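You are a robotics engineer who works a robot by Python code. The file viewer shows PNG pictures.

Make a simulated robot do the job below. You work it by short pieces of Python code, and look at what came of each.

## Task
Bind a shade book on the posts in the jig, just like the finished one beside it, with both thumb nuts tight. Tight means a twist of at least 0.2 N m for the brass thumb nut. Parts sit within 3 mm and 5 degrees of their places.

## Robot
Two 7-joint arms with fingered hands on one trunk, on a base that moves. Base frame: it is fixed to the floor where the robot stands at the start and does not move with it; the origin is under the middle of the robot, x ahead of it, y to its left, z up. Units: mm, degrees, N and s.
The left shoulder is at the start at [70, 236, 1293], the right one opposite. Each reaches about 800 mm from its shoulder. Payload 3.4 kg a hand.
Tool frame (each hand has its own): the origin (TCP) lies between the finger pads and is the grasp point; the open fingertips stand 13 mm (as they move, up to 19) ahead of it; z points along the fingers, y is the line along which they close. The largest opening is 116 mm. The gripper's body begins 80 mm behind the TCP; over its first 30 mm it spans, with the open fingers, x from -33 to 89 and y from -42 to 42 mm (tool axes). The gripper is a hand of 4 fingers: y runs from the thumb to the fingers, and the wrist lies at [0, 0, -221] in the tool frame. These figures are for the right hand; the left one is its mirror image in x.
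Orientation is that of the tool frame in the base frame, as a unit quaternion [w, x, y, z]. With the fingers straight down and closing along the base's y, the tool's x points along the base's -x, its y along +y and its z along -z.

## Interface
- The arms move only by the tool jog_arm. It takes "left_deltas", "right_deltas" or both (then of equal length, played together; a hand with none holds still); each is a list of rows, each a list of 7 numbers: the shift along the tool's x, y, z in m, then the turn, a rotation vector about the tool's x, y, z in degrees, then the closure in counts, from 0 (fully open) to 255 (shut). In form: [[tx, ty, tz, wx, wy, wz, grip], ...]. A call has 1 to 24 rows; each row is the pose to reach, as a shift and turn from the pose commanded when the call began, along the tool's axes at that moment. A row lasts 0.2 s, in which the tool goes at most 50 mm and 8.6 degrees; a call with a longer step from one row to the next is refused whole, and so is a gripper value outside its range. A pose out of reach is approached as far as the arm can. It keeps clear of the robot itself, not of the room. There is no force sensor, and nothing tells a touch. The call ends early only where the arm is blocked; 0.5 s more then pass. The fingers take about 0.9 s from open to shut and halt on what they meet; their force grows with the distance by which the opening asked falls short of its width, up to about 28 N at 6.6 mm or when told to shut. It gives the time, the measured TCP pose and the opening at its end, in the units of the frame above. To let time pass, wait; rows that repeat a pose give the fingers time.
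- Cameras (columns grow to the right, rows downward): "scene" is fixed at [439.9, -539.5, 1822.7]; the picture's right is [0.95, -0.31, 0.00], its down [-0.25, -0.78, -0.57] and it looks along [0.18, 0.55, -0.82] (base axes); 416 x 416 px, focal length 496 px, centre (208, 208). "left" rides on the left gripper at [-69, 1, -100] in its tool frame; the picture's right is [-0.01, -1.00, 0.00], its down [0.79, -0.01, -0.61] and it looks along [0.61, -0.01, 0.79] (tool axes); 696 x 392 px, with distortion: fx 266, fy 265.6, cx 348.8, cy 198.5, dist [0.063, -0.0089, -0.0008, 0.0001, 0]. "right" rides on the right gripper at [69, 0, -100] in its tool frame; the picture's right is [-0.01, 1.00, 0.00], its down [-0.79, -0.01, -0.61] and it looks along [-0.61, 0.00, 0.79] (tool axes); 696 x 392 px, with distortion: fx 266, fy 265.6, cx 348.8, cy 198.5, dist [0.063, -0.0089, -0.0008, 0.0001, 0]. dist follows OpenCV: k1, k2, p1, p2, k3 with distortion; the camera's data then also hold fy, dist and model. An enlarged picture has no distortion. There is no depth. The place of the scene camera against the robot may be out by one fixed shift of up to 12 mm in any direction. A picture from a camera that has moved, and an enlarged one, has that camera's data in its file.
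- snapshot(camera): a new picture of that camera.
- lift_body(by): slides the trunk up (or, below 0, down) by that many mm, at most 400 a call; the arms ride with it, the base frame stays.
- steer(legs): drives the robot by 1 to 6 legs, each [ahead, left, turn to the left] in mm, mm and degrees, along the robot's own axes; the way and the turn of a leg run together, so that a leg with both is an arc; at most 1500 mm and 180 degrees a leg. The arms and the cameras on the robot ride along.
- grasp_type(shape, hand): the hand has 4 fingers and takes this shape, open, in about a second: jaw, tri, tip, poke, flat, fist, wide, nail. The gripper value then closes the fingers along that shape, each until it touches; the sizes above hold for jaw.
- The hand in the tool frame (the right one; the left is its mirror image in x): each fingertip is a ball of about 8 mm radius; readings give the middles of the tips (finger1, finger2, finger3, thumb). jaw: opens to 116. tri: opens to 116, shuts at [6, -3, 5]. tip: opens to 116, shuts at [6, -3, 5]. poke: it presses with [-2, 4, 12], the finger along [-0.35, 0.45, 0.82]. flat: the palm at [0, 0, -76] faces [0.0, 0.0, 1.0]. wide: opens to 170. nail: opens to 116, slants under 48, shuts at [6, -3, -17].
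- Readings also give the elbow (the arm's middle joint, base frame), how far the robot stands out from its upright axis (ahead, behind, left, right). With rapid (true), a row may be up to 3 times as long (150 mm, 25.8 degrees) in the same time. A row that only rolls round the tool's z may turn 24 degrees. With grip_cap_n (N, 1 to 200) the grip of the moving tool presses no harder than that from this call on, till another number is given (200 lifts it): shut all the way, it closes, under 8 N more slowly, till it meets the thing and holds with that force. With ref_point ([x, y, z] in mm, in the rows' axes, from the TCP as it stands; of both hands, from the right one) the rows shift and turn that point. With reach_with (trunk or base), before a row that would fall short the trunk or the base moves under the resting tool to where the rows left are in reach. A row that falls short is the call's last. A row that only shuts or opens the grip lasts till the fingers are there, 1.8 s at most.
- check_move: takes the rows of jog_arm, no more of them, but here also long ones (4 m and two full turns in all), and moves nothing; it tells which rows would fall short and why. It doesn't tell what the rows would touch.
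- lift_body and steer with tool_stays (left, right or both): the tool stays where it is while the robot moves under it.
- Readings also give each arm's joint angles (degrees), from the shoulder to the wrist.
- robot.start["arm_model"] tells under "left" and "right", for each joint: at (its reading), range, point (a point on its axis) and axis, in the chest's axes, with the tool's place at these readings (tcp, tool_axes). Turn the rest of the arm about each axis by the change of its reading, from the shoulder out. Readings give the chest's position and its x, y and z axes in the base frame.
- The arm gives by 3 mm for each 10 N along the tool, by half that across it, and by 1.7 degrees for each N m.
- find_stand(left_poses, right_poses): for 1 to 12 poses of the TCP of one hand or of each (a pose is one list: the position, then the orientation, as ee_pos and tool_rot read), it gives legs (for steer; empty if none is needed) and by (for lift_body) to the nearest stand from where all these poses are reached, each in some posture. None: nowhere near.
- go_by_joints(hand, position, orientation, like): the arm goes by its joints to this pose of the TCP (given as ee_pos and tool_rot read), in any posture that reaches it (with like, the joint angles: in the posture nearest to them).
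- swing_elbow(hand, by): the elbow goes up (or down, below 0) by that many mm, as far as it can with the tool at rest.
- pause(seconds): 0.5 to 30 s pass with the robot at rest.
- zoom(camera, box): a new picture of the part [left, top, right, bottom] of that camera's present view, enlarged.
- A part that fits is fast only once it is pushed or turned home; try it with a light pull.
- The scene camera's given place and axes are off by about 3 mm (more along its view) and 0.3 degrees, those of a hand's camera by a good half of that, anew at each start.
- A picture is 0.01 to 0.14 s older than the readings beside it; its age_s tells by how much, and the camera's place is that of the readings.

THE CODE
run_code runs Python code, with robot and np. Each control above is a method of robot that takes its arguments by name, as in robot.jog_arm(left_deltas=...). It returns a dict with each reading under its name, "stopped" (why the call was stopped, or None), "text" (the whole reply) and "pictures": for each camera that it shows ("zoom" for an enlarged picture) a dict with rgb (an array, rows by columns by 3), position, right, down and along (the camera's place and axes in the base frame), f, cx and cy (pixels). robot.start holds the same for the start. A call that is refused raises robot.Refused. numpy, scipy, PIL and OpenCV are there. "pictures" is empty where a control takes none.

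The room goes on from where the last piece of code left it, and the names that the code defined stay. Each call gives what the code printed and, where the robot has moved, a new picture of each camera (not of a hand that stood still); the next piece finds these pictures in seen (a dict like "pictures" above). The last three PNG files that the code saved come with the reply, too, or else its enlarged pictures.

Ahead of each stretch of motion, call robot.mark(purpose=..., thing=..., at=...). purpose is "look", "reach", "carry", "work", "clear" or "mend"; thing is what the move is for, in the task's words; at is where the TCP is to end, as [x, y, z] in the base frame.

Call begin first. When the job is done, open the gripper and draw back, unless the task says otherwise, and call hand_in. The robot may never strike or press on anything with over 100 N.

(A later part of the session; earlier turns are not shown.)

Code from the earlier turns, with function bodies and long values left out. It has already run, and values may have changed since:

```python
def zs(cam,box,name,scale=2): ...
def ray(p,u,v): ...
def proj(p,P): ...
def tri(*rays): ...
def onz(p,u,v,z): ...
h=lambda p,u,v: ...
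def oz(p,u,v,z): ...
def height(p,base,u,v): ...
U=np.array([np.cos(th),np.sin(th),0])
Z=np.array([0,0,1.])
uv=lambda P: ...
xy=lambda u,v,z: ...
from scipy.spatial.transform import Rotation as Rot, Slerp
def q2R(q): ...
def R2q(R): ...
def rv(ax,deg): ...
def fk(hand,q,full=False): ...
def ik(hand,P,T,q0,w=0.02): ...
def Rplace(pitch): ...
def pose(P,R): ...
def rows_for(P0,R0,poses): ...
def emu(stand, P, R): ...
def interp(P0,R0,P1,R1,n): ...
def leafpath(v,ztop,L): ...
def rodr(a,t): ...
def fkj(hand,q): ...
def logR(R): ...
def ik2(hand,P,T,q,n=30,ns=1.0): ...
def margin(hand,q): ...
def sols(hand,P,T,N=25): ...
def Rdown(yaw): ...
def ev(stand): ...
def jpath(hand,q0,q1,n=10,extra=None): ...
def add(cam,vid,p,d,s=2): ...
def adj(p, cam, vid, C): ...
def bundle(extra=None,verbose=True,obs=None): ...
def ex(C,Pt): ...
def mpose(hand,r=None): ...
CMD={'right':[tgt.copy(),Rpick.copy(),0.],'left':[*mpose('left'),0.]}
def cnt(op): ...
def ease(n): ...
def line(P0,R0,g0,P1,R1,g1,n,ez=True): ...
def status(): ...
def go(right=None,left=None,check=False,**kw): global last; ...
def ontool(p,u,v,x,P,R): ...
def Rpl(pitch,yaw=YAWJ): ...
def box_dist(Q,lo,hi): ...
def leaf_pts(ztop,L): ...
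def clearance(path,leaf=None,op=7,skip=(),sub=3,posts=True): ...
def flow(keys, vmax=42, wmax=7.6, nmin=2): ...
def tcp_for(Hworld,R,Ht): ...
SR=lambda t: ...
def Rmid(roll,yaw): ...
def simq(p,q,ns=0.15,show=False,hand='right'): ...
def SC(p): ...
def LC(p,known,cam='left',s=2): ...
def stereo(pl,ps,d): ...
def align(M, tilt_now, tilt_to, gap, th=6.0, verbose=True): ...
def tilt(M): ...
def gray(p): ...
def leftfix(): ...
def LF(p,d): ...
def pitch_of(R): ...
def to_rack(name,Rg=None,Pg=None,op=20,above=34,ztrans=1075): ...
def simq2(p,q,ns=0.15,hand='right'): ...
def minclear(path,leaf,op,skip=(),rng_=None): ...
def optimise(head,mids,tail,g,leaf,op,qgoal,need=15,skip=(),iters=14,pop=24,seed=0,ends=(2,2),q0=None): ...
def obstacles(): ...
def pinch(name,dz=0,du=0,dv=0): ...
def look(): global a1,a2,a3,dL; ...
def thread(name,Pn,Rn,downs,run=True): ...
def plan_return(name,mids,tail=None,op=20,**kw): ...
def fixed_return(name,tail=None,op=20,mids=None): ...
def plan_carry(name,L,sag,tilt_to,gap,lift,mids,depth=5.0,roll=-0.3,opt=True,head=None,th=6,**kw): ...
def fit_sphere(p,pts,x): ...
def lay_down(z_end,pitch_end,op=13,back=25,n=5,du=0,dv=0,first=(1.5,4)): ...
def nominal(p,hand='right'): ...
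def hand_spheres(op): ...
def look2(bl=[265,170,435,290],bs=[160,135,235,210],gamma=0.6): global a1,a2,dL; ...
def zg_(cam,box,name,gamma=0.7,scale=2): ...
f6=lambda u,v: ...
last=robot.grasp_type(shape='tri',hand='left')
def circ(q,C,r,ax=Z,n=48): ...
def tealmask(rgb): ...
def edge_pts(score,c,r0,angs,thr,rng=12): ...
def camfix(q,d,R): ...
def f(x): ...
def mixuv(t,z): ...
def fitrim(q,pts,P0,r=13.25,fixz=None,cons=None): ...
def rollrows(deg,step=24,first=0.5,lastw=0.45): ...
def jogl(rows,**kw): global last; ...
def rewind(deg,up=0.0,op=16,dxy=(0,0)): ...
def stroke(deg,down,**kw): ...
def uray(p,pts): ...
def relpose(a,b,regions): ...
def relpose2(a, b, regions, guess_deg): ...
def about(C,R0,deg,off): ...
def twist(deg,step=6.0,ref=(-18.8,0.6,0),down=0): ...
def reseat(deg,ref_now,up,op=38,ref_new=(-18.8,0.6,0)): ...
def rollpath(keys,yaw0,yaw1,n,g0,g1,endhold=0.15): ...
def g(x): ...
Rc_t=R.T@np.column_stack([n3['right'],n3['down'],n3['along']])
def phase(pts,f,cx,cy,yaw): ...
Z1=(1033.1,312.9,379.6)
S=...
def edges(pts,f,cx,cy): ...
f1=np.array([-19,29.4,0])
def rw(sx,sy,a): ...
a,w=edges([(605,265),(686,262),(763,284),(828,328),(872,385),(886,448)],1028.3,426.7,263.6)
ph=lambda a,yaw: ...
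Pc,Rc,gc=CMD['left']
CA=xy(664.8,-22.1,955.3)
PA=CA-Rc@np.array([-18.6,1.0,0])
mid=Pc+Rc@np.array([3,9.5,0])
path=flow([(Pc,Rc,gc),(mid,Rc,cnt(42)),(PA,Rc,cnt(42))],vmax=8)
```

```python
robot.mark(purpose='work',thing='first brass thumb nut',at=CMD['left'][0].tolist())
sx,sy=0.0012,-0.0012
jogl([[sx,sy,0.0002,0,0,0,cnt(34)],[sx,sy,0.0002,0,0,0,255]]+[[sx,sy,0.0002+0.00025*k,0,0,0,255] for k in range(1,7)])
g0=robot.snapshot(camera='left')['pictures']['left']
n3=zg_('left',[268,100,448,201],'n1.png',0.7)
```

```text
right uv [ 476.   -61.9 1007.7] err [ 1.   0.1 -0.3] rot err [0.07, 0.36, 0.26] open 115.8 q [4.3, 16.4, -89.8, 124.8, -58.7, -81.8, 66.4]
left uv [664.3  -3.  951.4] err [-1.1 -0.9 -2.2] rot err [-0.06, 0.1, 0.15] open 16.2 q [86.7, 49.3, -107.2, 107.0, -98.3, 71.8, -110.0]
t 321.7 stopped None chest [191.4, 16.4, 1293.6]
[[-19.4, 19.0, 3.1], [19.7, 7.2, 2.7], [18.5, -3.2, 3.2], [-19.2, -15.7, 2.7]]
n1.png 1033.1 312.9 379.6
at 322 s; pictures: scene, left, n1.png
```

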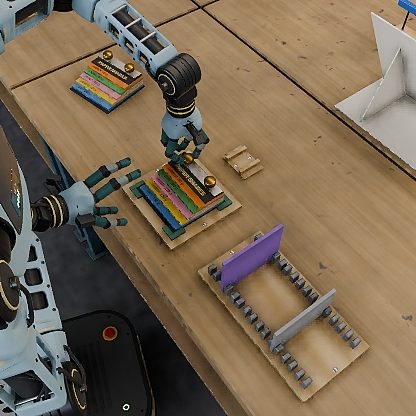

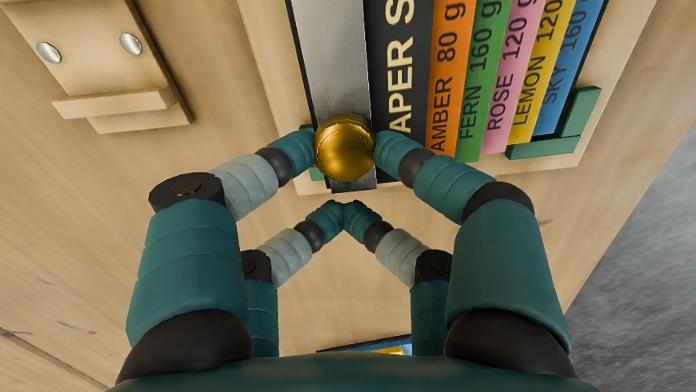

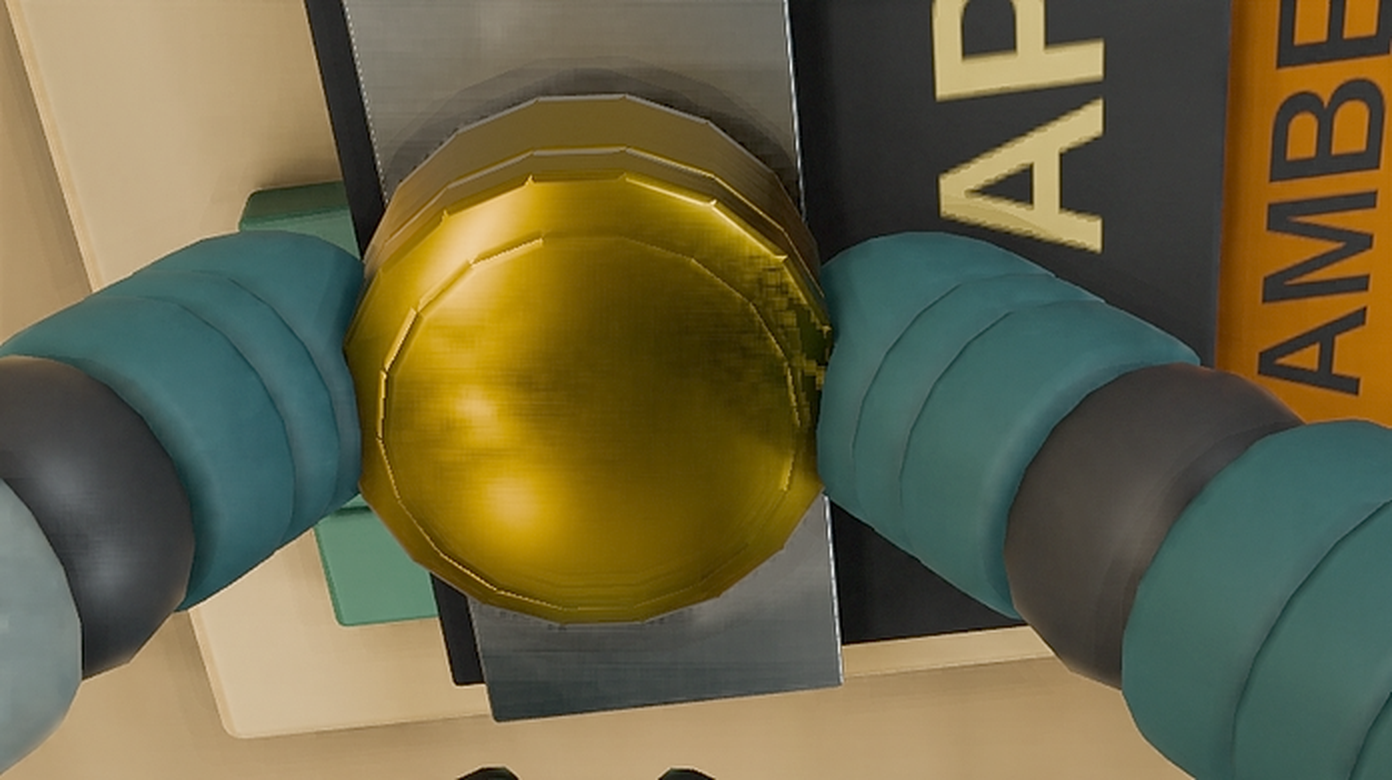

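```python
robot.mark(purpose='work',thing='first brass thumb nut',at=CMD['left'][0].tolist())
twist(7,step=3.2,ref=(-18.9,1.6,0),down=1.2)
g1=robot.snapshot(camera='left')['pictures']['left']
REG9=[([(388,5),(425,5),(420,130),(388,130)],936.6),([(0,240),(110,240),(100,380),(0,380)],882.5),([(20,10),(160,10),(185,125),(50,120)],896),([(445,20),(600,20),(530,140),(440,150)],920),([(520,90),(600,90),(570,160),(510,160)],898),([(320,345),(410,335),(420,352),(330,355)],890)]
x=relpose2(g0,g1,REG9,7)
P,R=mpose('left');print('shift in tool',R.T@x[:3])
n3=zg_('left',[268,100,448,201],'n1.png',0.7)
pr=zg_('right',[340,0,456,65],'r1.png',0.6)
```

```text
right uv [ 475.8  -61.6 1007.7] err [ 0.8  0.4 -0.3] rot err [0.07, 0.36, 0.26] open 115.8 q [4.3, 16.4, -89.8, 124.8, -58.7, -81.8, 66.4]
left uv [666.1  -2.  952.5] err [-1.5  0.5  0.1] rot err [-0.16, 0.05, 0.25] open 16.3 q [86.7, 49.3, -107.2, 106.5, -98.1, 71.6, -117.4]
t 322.8 stopped None chest [190.9, 16.6, 1293.7]
[[-19.2, 20.1, 4.3], [19.7, 7.2, 2.7], [18.5, -3.2, 3.2], [-19.4, -16.1, 2.8]]
110 pts  shift [-6.3, 0.83, 0.39] rot [-0.144, -0.096, -6.84] med res 0.17
shift in tool [ 1.2 -6.2 -0.4]
n1.png 1033.1 312.9 379.6
r1.png 1633.4 53.4 1185.8
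at 323 s; pictures: scene, left, n1.png, r1.png
```

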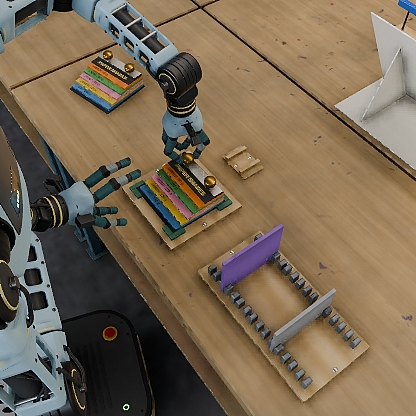

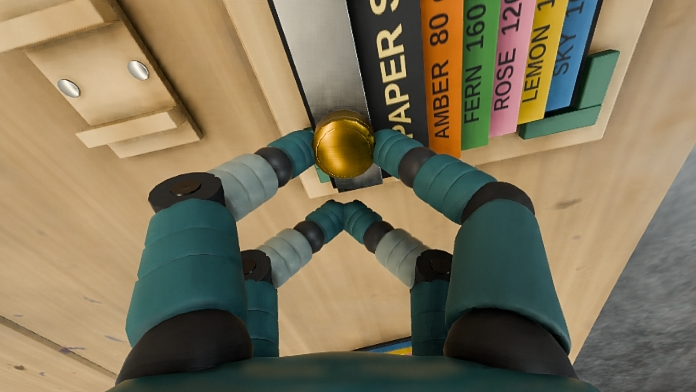

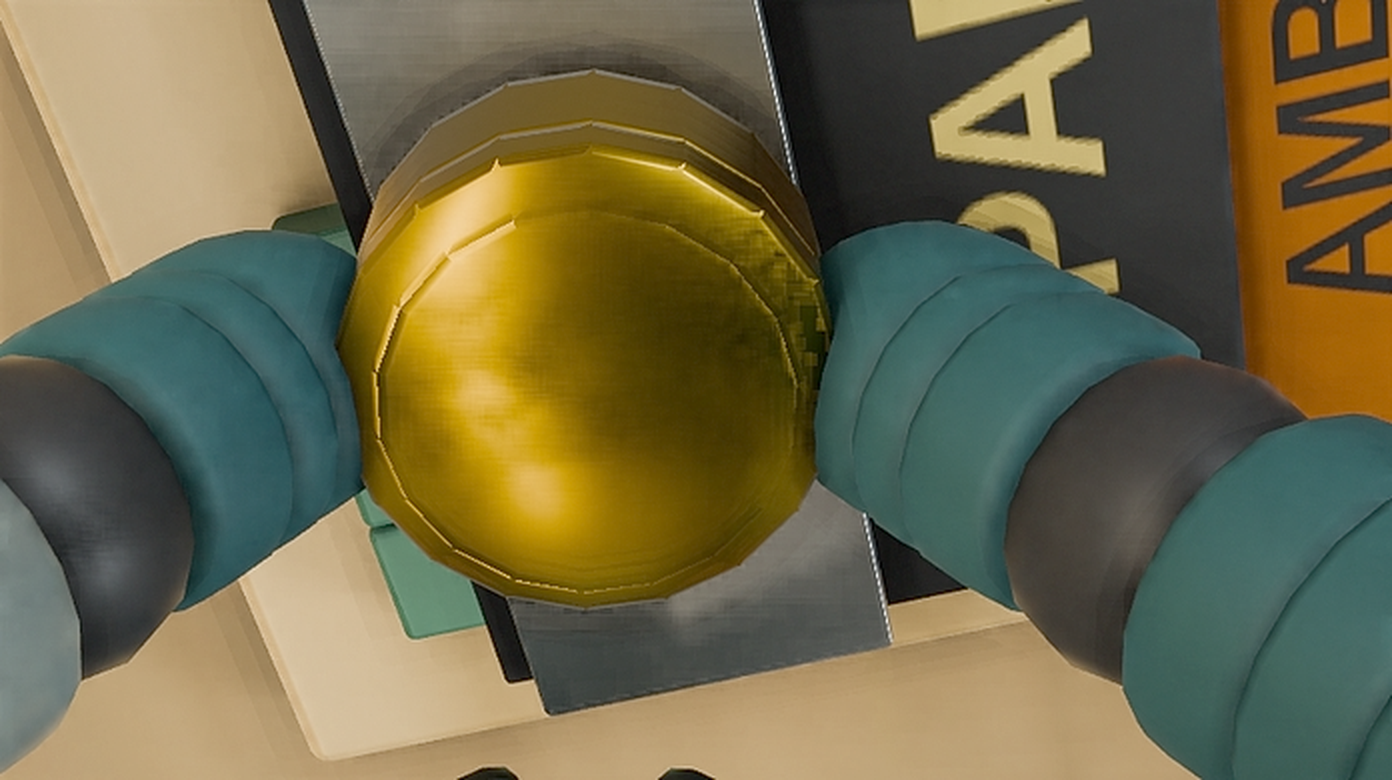

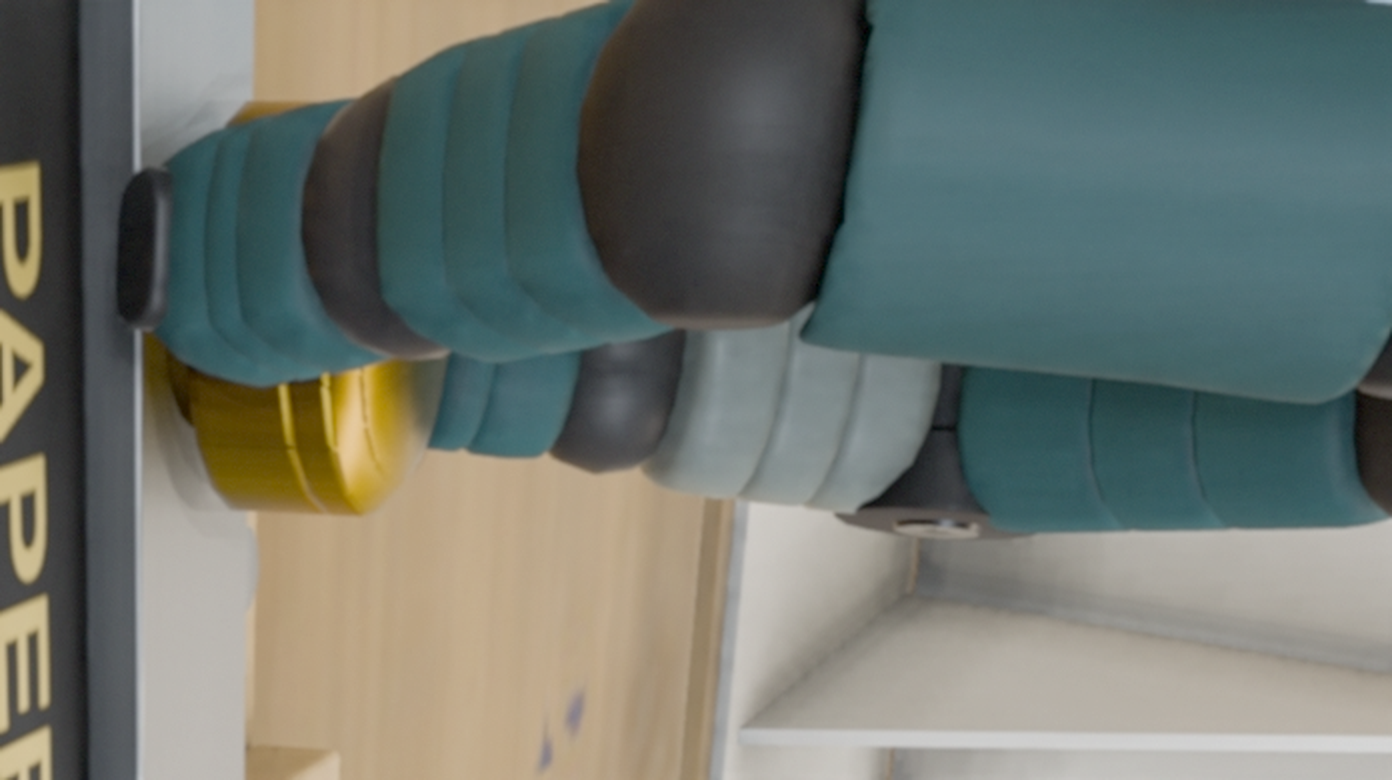

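```python
Pc,Rc,gc=CMD['left']
Pe=xy(620,95,1075)
robot.mark(purpose='clear',thing='first brass thumb nut',at=Pe.tolist())
jogl([[0,0,-0.0003,0,0,0,cnt(22)],[0,0,-0.0012,0,0,0,cnt(42)]])
g2=robot.snapshot(camera='left')['pictures']['left']
x=relpose2(g1,g2,REG9,0);P,R=mpose('left');print('shift in tool',R.T@x[:3])
n3=zg_('left',[268,100,448,201],'n1.png',0.7)
```

```text
right uv [ 476.   -61.9 1007.7] err [ 1.   0.1 -0.3] rot err [0.07, 0.36, 0.26] open 115.8 q [4.3, 16.4, -89.8, 124.8, -58.7, -81.8, 66.4]
left uv [666.6  -2.3 951.8] err [-1.   0.1 -1.8] rot err [-0.26, -0.01, -0.08] open 42.4 q [86.7, 49.2, -107.1, 106.5, -98.0, 71.7, -117.6]
t 324.2 stopped None chest [191.1, 16.3, 1293.6]
[[-19.3, 30.2, 4.1], [18.8, 28.0, 3.9], [19.4, -27.6, 3.6], [-19.4, -29.2, 3.9]]
98 pts  shift [-0.28, -1.28, -0.04] rot [0.024, 0.072, -0.372] med res 0.08
shift in tool [-1.3 -0.3  0. ]
n1.png 1033.1 312.9 379.6
at 324 s; pictures: scene, left, n1.png
```

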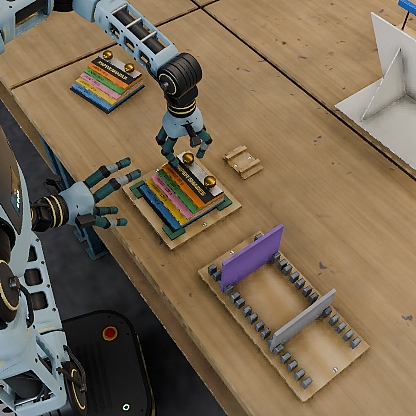

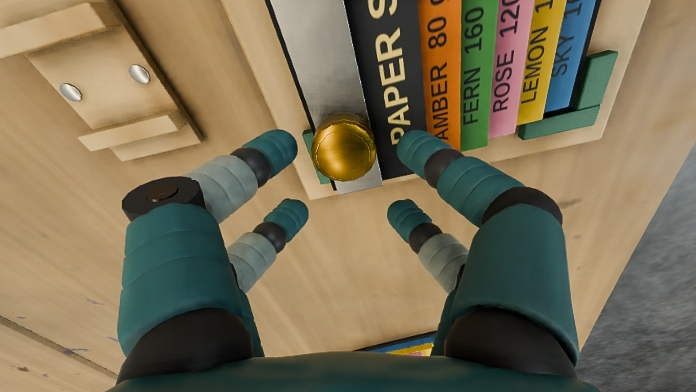

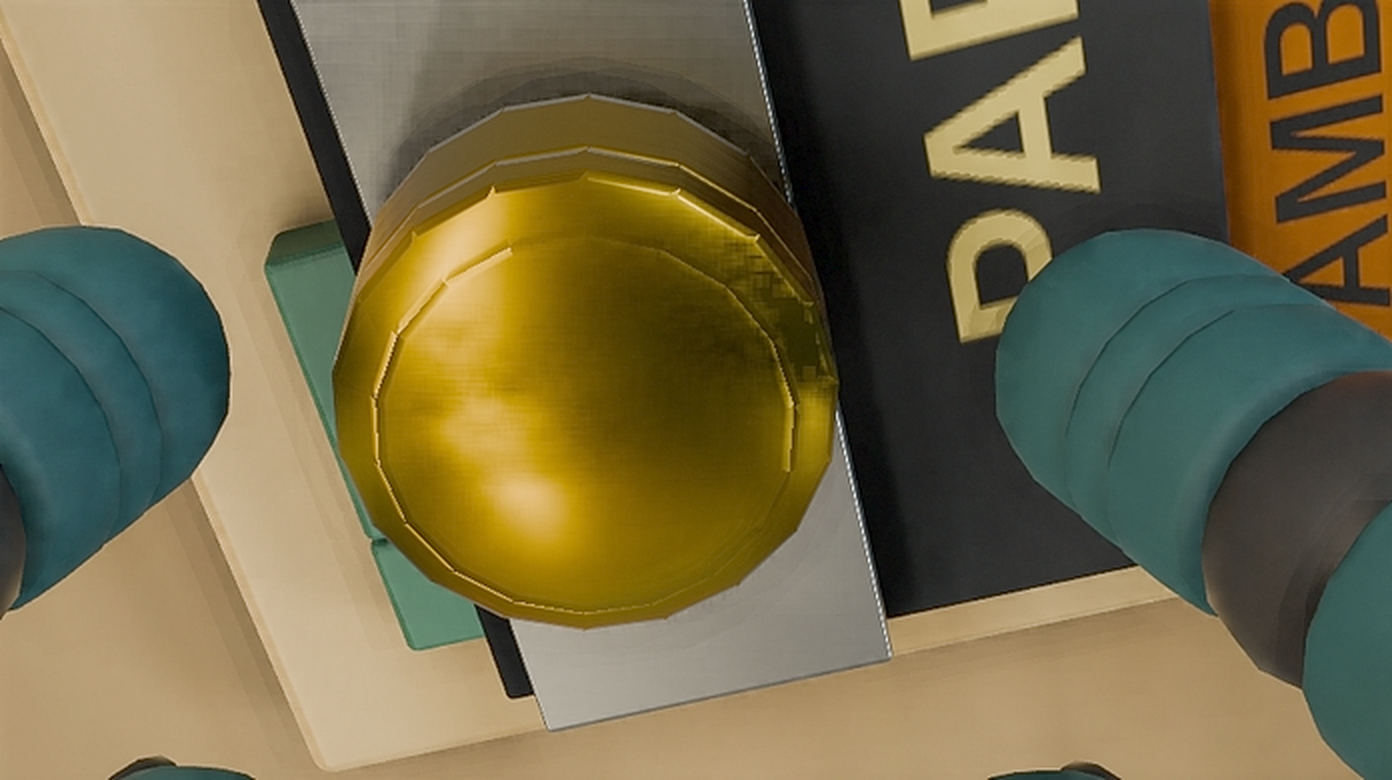

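```python
Pc,Rc,gc=CMD['left']
Pe=xy(640,130,1085)
pl_=flow([(Pc,Rc,gc),(Pc+32*Z,Rc,cnt(46)),(Pc+xy(-8,35,95),Rdown(-100),cnt(90)),(Pe,Rdown(-95),0)],vmax=32)
Pr,Rr,gr=CMD['right']
pr_=line(Pr,Rr,gr,Pr+xy(-45,-15,40),Rr,gr,len(pl_))
robot.mark(purpose='clear',thing='shade book',at=Pe.tolist())
if go(left=pl_,right=pr_,check=True):
    go(left=pl_,right=pr_)
    ps=zs('scene',[120,140,250,255],'s1.png')
    ps2=zs('scene',[60,35,160,125],'s2.png')
    pr=zg_('right',[180,0,420,220],'r1.png',0.8)
```

```text
right hand would fall short: row 3, 4, 5, 6, 7, 8 (row 3: the arm would meet the robot's body; short by 9.0 mm and 0.0 degrees; the last pose is in reach with the trunk moved by 50.0 mm; with reach_with the robot looks for a place from which the rows are in reach)
at 324 s; pictures: scene
```

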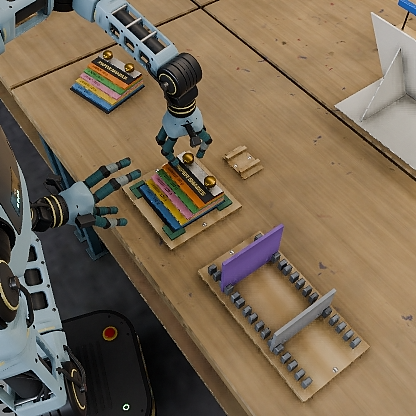

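```python
P,R=mpose('right')
print([uv(P+R@np.array(t)).round() for t in last['right_fingertips']])
ok=False
for d in [(-10,-40,50),(0,-30,50),(0,0,50)]:
    pr_=line(Pr,Rr,gr,Pr+xy(*d),Rr,gr,len(pl_))
    if go(left=pl_,right=pr_,check=True): ok=True;print(d);break
if ok: go(left=pl_,right=pr_)
else: go(left=pl_)
ps=zs('scene',[120,140,250,255],'s1.png')
ps2=zs('scene',[60,35,160,125],'s2.png')
pr=zg_('right',[160,0,420,220],'r1.png',0.8)
```

```text
[array([ 504.,  -43., 1068.]), array([ 506.,  -81., 1067.]), array([456., -81., 945.]), array([455., -43., 944.])]
right hand would fall short: row 3, 4, 5, 6, 7, 8 (row 3: the arm would meet the robot's body; short by 11.0 mm and 0.0 degrees; the last pose is in reach with the trunk moved by 50.0 mm; with reach_with the robot looks for a place from which the rows are in reach)
right hand would fall short: row 3, 4, 5, 6, 7, 8 (row 3: the arm would meet the robot's body; short by 10.0 mm and 0.0 degrees; the last pose is in reach with the trunk moved by 50.0 mm; with reach_with the robot looks for a place from which the rows are in reach)
right hand would fall short: row 3, 4, 5, 6, 7, 8 (row 3: the arm would meet the robot's body; short by 9.0 mm and 0.0 degrees; the last pose is in reach with the trunk moved by 50.0 mm; with reach_with the robot looks for a place from which the rows are in reach)
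right uv [ 476.2  -62.  1007.6] err [ 1.2  0.  -0.4] rot err [0.07, 0.36, 0.26] open 115.8 q [4.4, 16.6, -89.7, 124.6, -58.6, -81.6, 66.7]
left uv [ 637.8  129.1 1084.9] err [-2.2 -0.9 -0.1] rot err [0.0, 0.0, -0.33] open 116.0 q [101.0, 81.7, -99.3, 126.6, -87.9, 90.2, -122.1]
t 326.5 stopped None chest [190.4, 16.0, 1295.4]
s1.png (416, 416, 3) {'f': 1587.8, 'cx': 281.6, 'cy': 241.6}
s2.png (416, 416, 3) {'f': 2064.1, 'cx': 615.7, 'cy': 740.5}
r1.png 485.0 450.8 350.3
at 326 s; pictures: scene, left, s1.png, s2.png, r1.png
```

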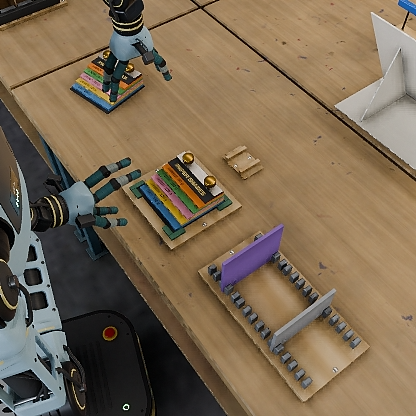

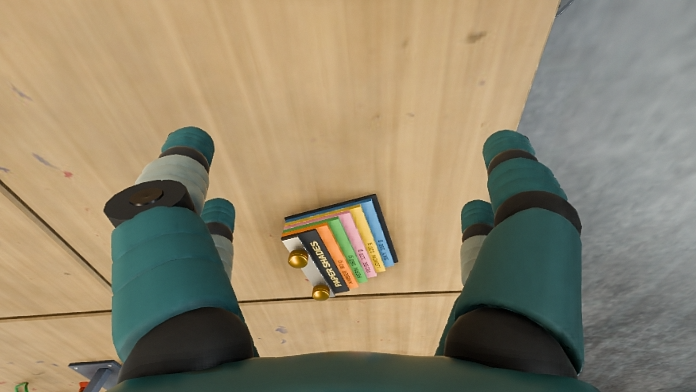

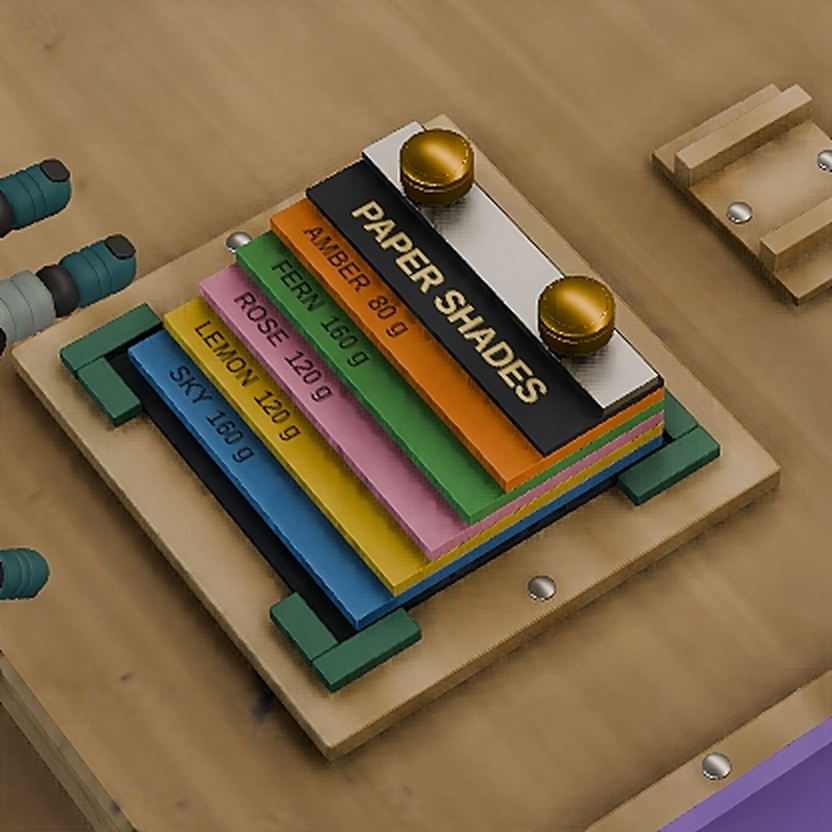

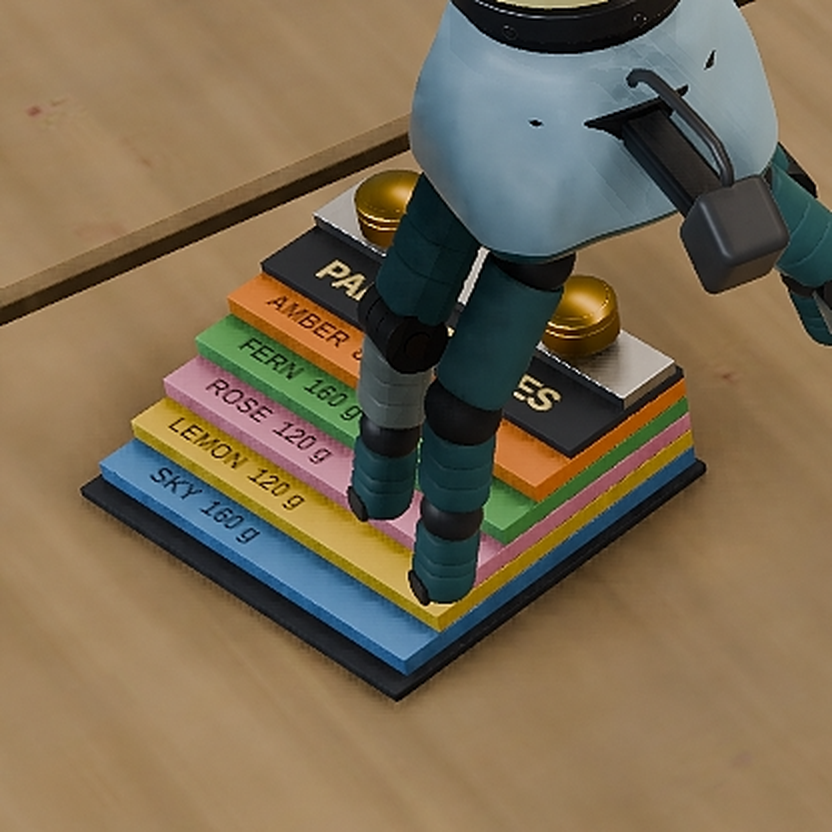

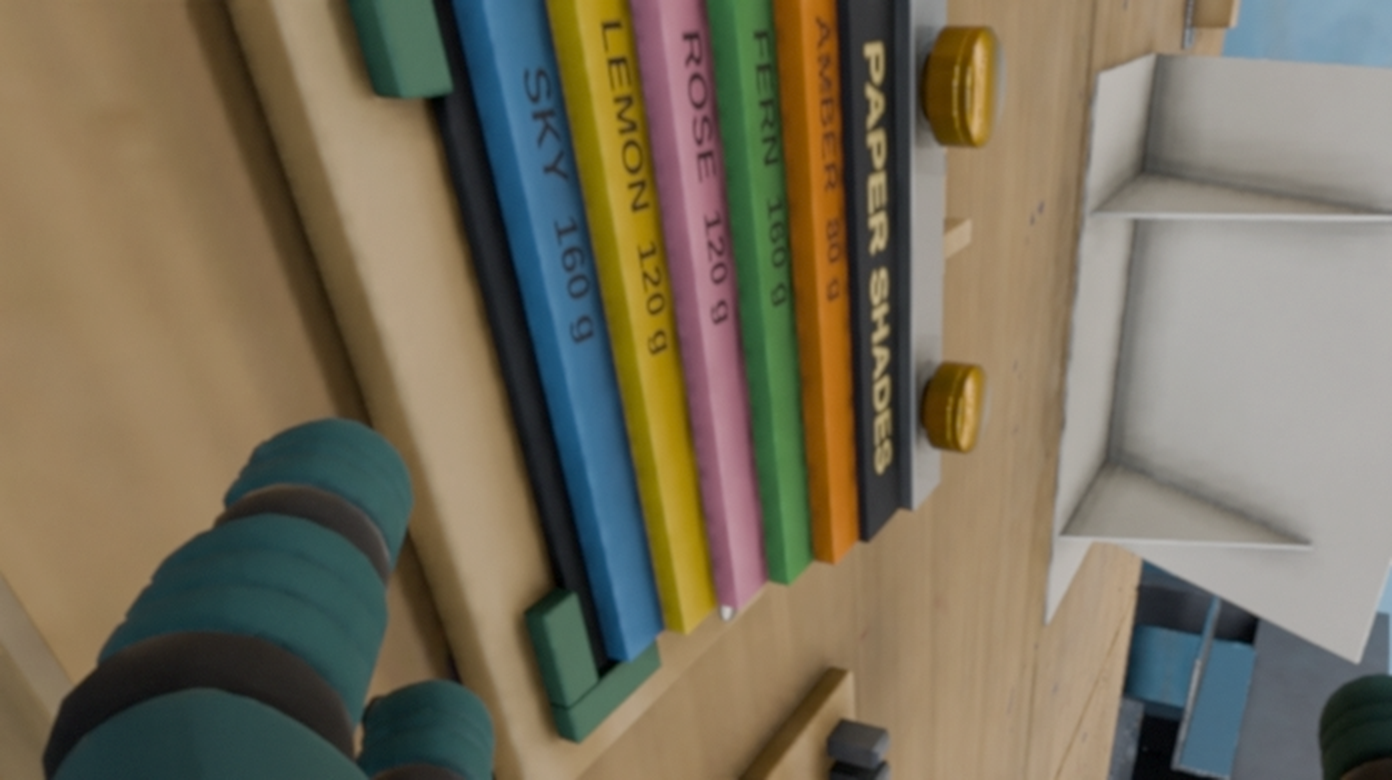

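```python
prB=zg_('right',[340,75,456,140],'r0.png',0.6)
pr=zg_('right',[340,0,456,65],'r1.png',0.6)
ps=zs('scene',[165,135,235,205],'s0.png')
```

```text
r0.png 1614.1 53.5 740.0
r1.png 1633.4 53.4 1185.8
s0.png (416, 416, 3) {'f': 2948.8, 'cx': 255.5, 'cy': 433.8}
at 326 s; pictures: r0.png, r1.png, s0.png
```

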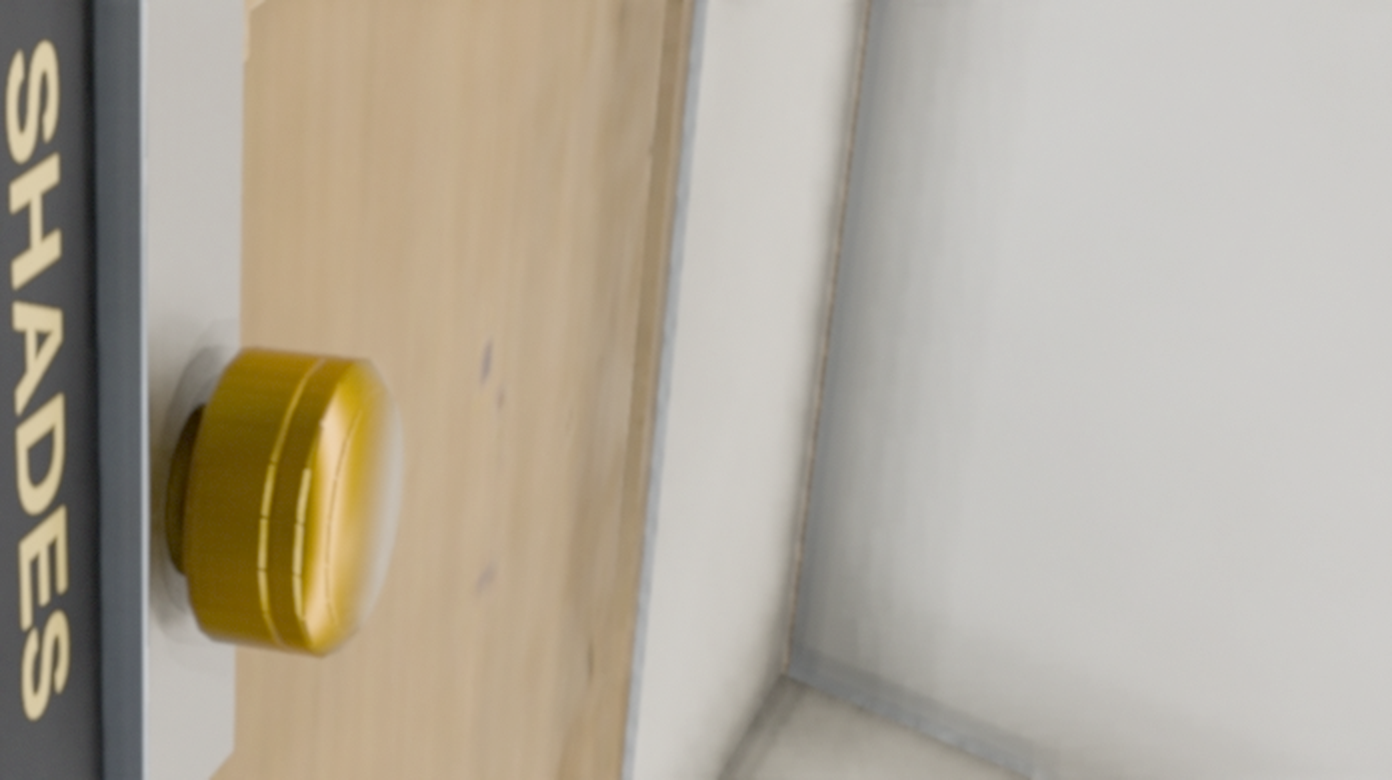

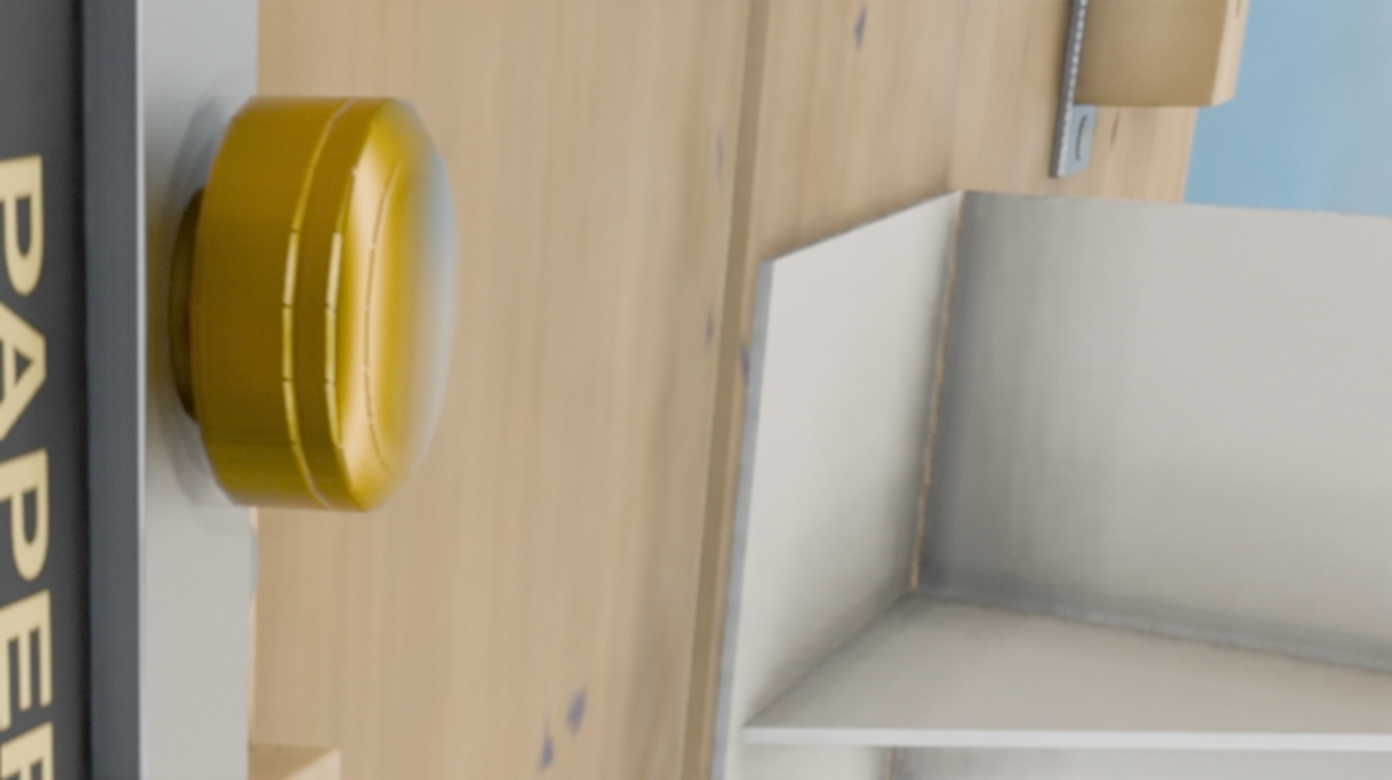

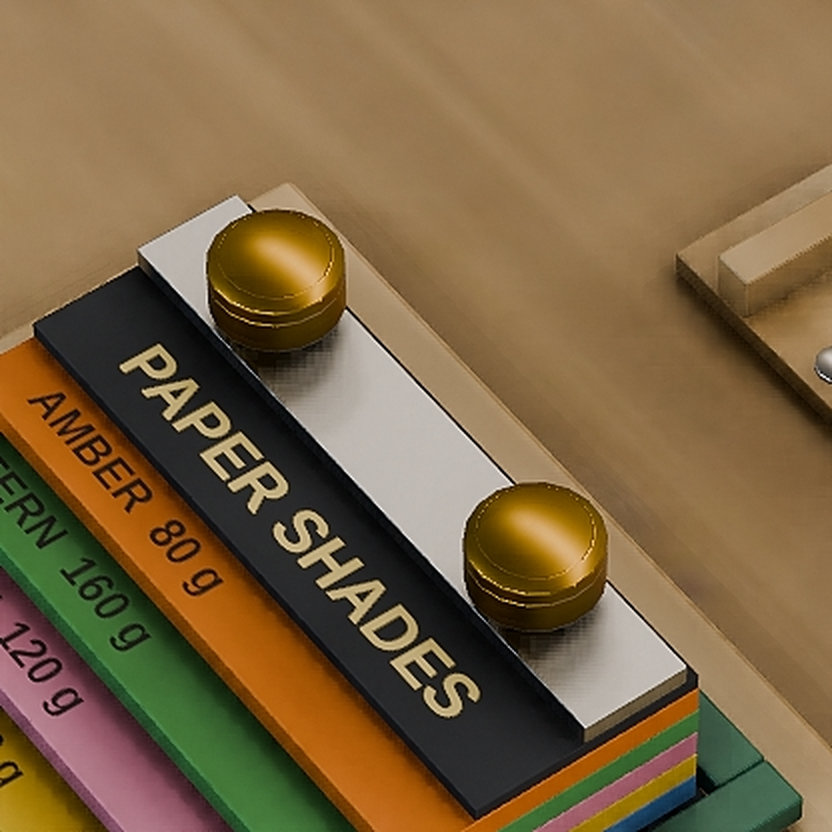

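```python
def breaks(p,x0,x1,y0,y1):
    a=p['rgb'].astype(float).sum(-1)[y0//2:y1//2,x0//2:x1//2].max(1)
    from scipy.ndimage import gaussian_filter1d as gf
    d=gf(a,0.8)-gf(a,4)
    return [(2*i+y0,round(d[i])) for i in range(2,len(d)-2) if d[i]<-8 and d[i]==d[max(0,i-4):i+5].min()]
print('B',breaks(prB,250,284,430,630),'A',breaks(pr,276,306,200,460))
robot.mark(purpose='look',thing='second brass thumb nut',at=CMD['left'][0].tolist())
last=robot.pause(seconds=8)
prB2=zg_('right',[340,75,456,140],'r0.png',0.6)
pr2=zg_('right',[340,0,456,65],'r1.png',0.6)
print('B',breaks(prB2,250,284,430,630),'A',breaks(pr2,276,306,200,460))
```

```text
B [(444, -8), (462, -32), (516, -52), (568, -50), (612, -17)] A [(230, -52), (306, -77), (334, -13), (378, -69), (442, -22)]
r0.png 1614.1 53.5 740.0
r1.png 1633.4 53.4 1185.8
B [(464, -31), (518, -44), (572, -52), (614, -29)] A [(234, -38), (308, -58), (348, -15), (382, -50), (446, -34)]
at 334 s; pictures: scene, r0.png, r1.png
```

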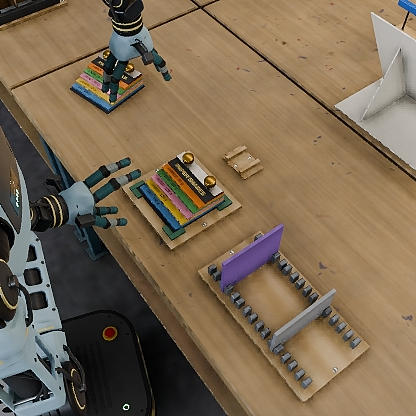

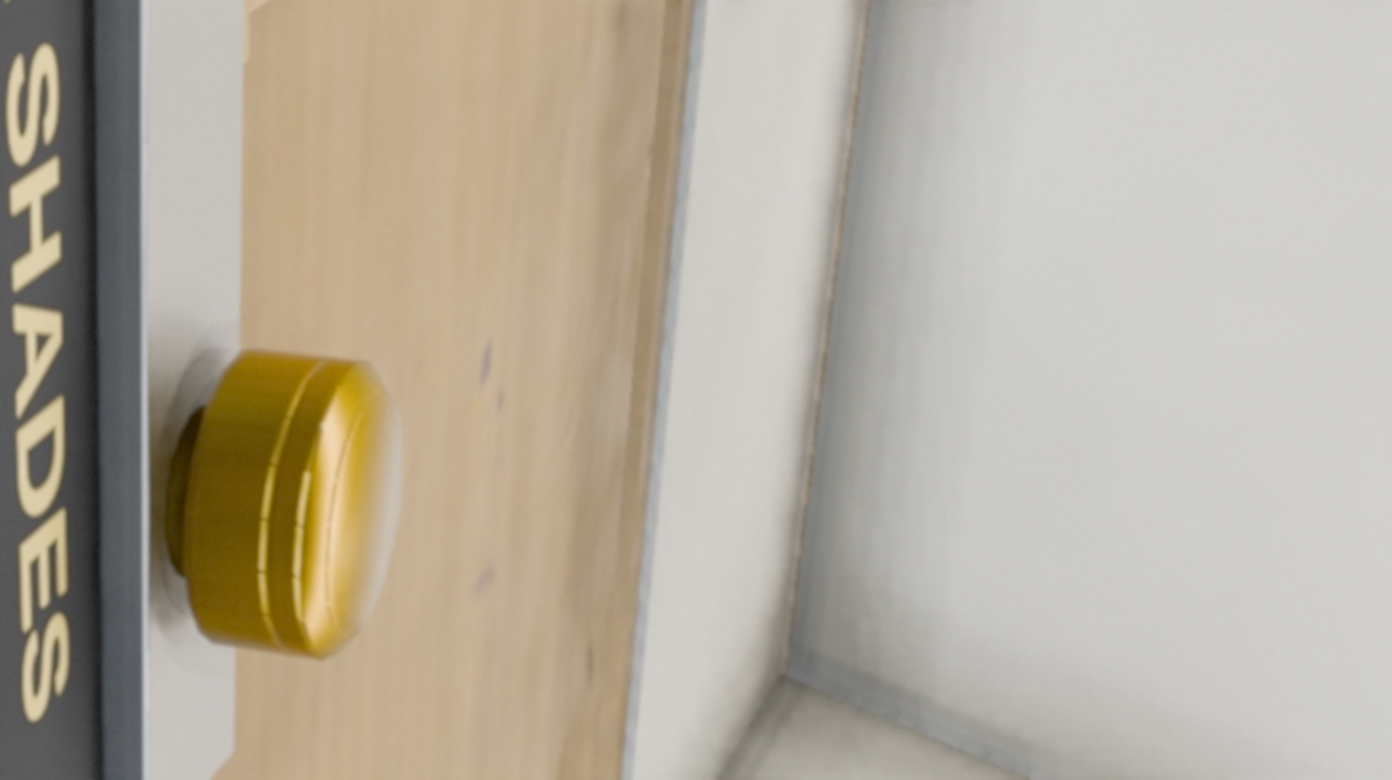

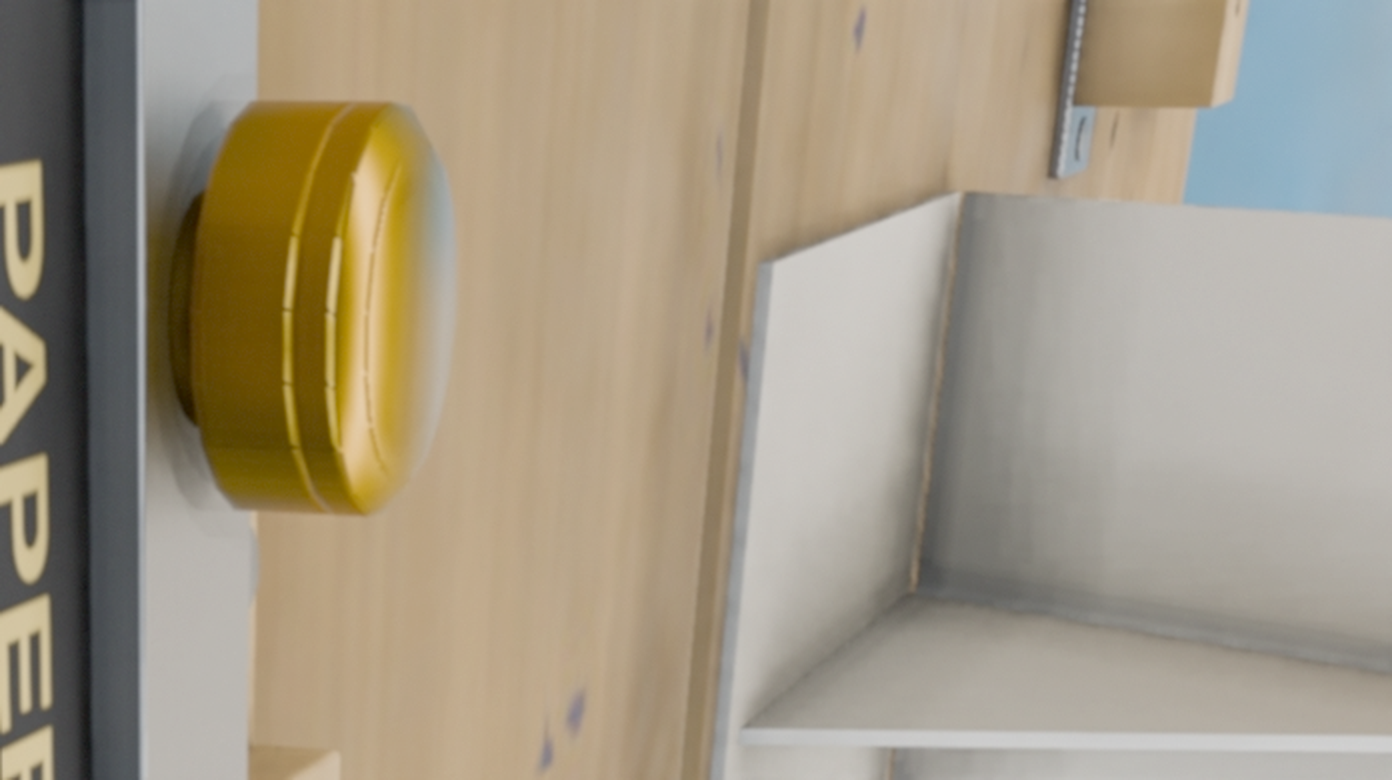

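```python
from PIL import Image
r = robot.snapshot(camera='scene')
print(r['text'][:1500])
p = r['pictures']['scene']
Image.fromarray(p['rgb']).resize((832,832), Image.LANCZOS).save('final_scene.png')
r = robot.snapshot(camera='left')
Image.fromarray(r['pictures']['left']['rgb']).save('final_left.png')
r = robot.snapshot(camera='right')
Image.fromarray(r['pictures']['right']['rgb']).save('final_right.png')
```

```text
taken
at 334 s; pictures: final_scene.png, final_left.png, final_right.png
```

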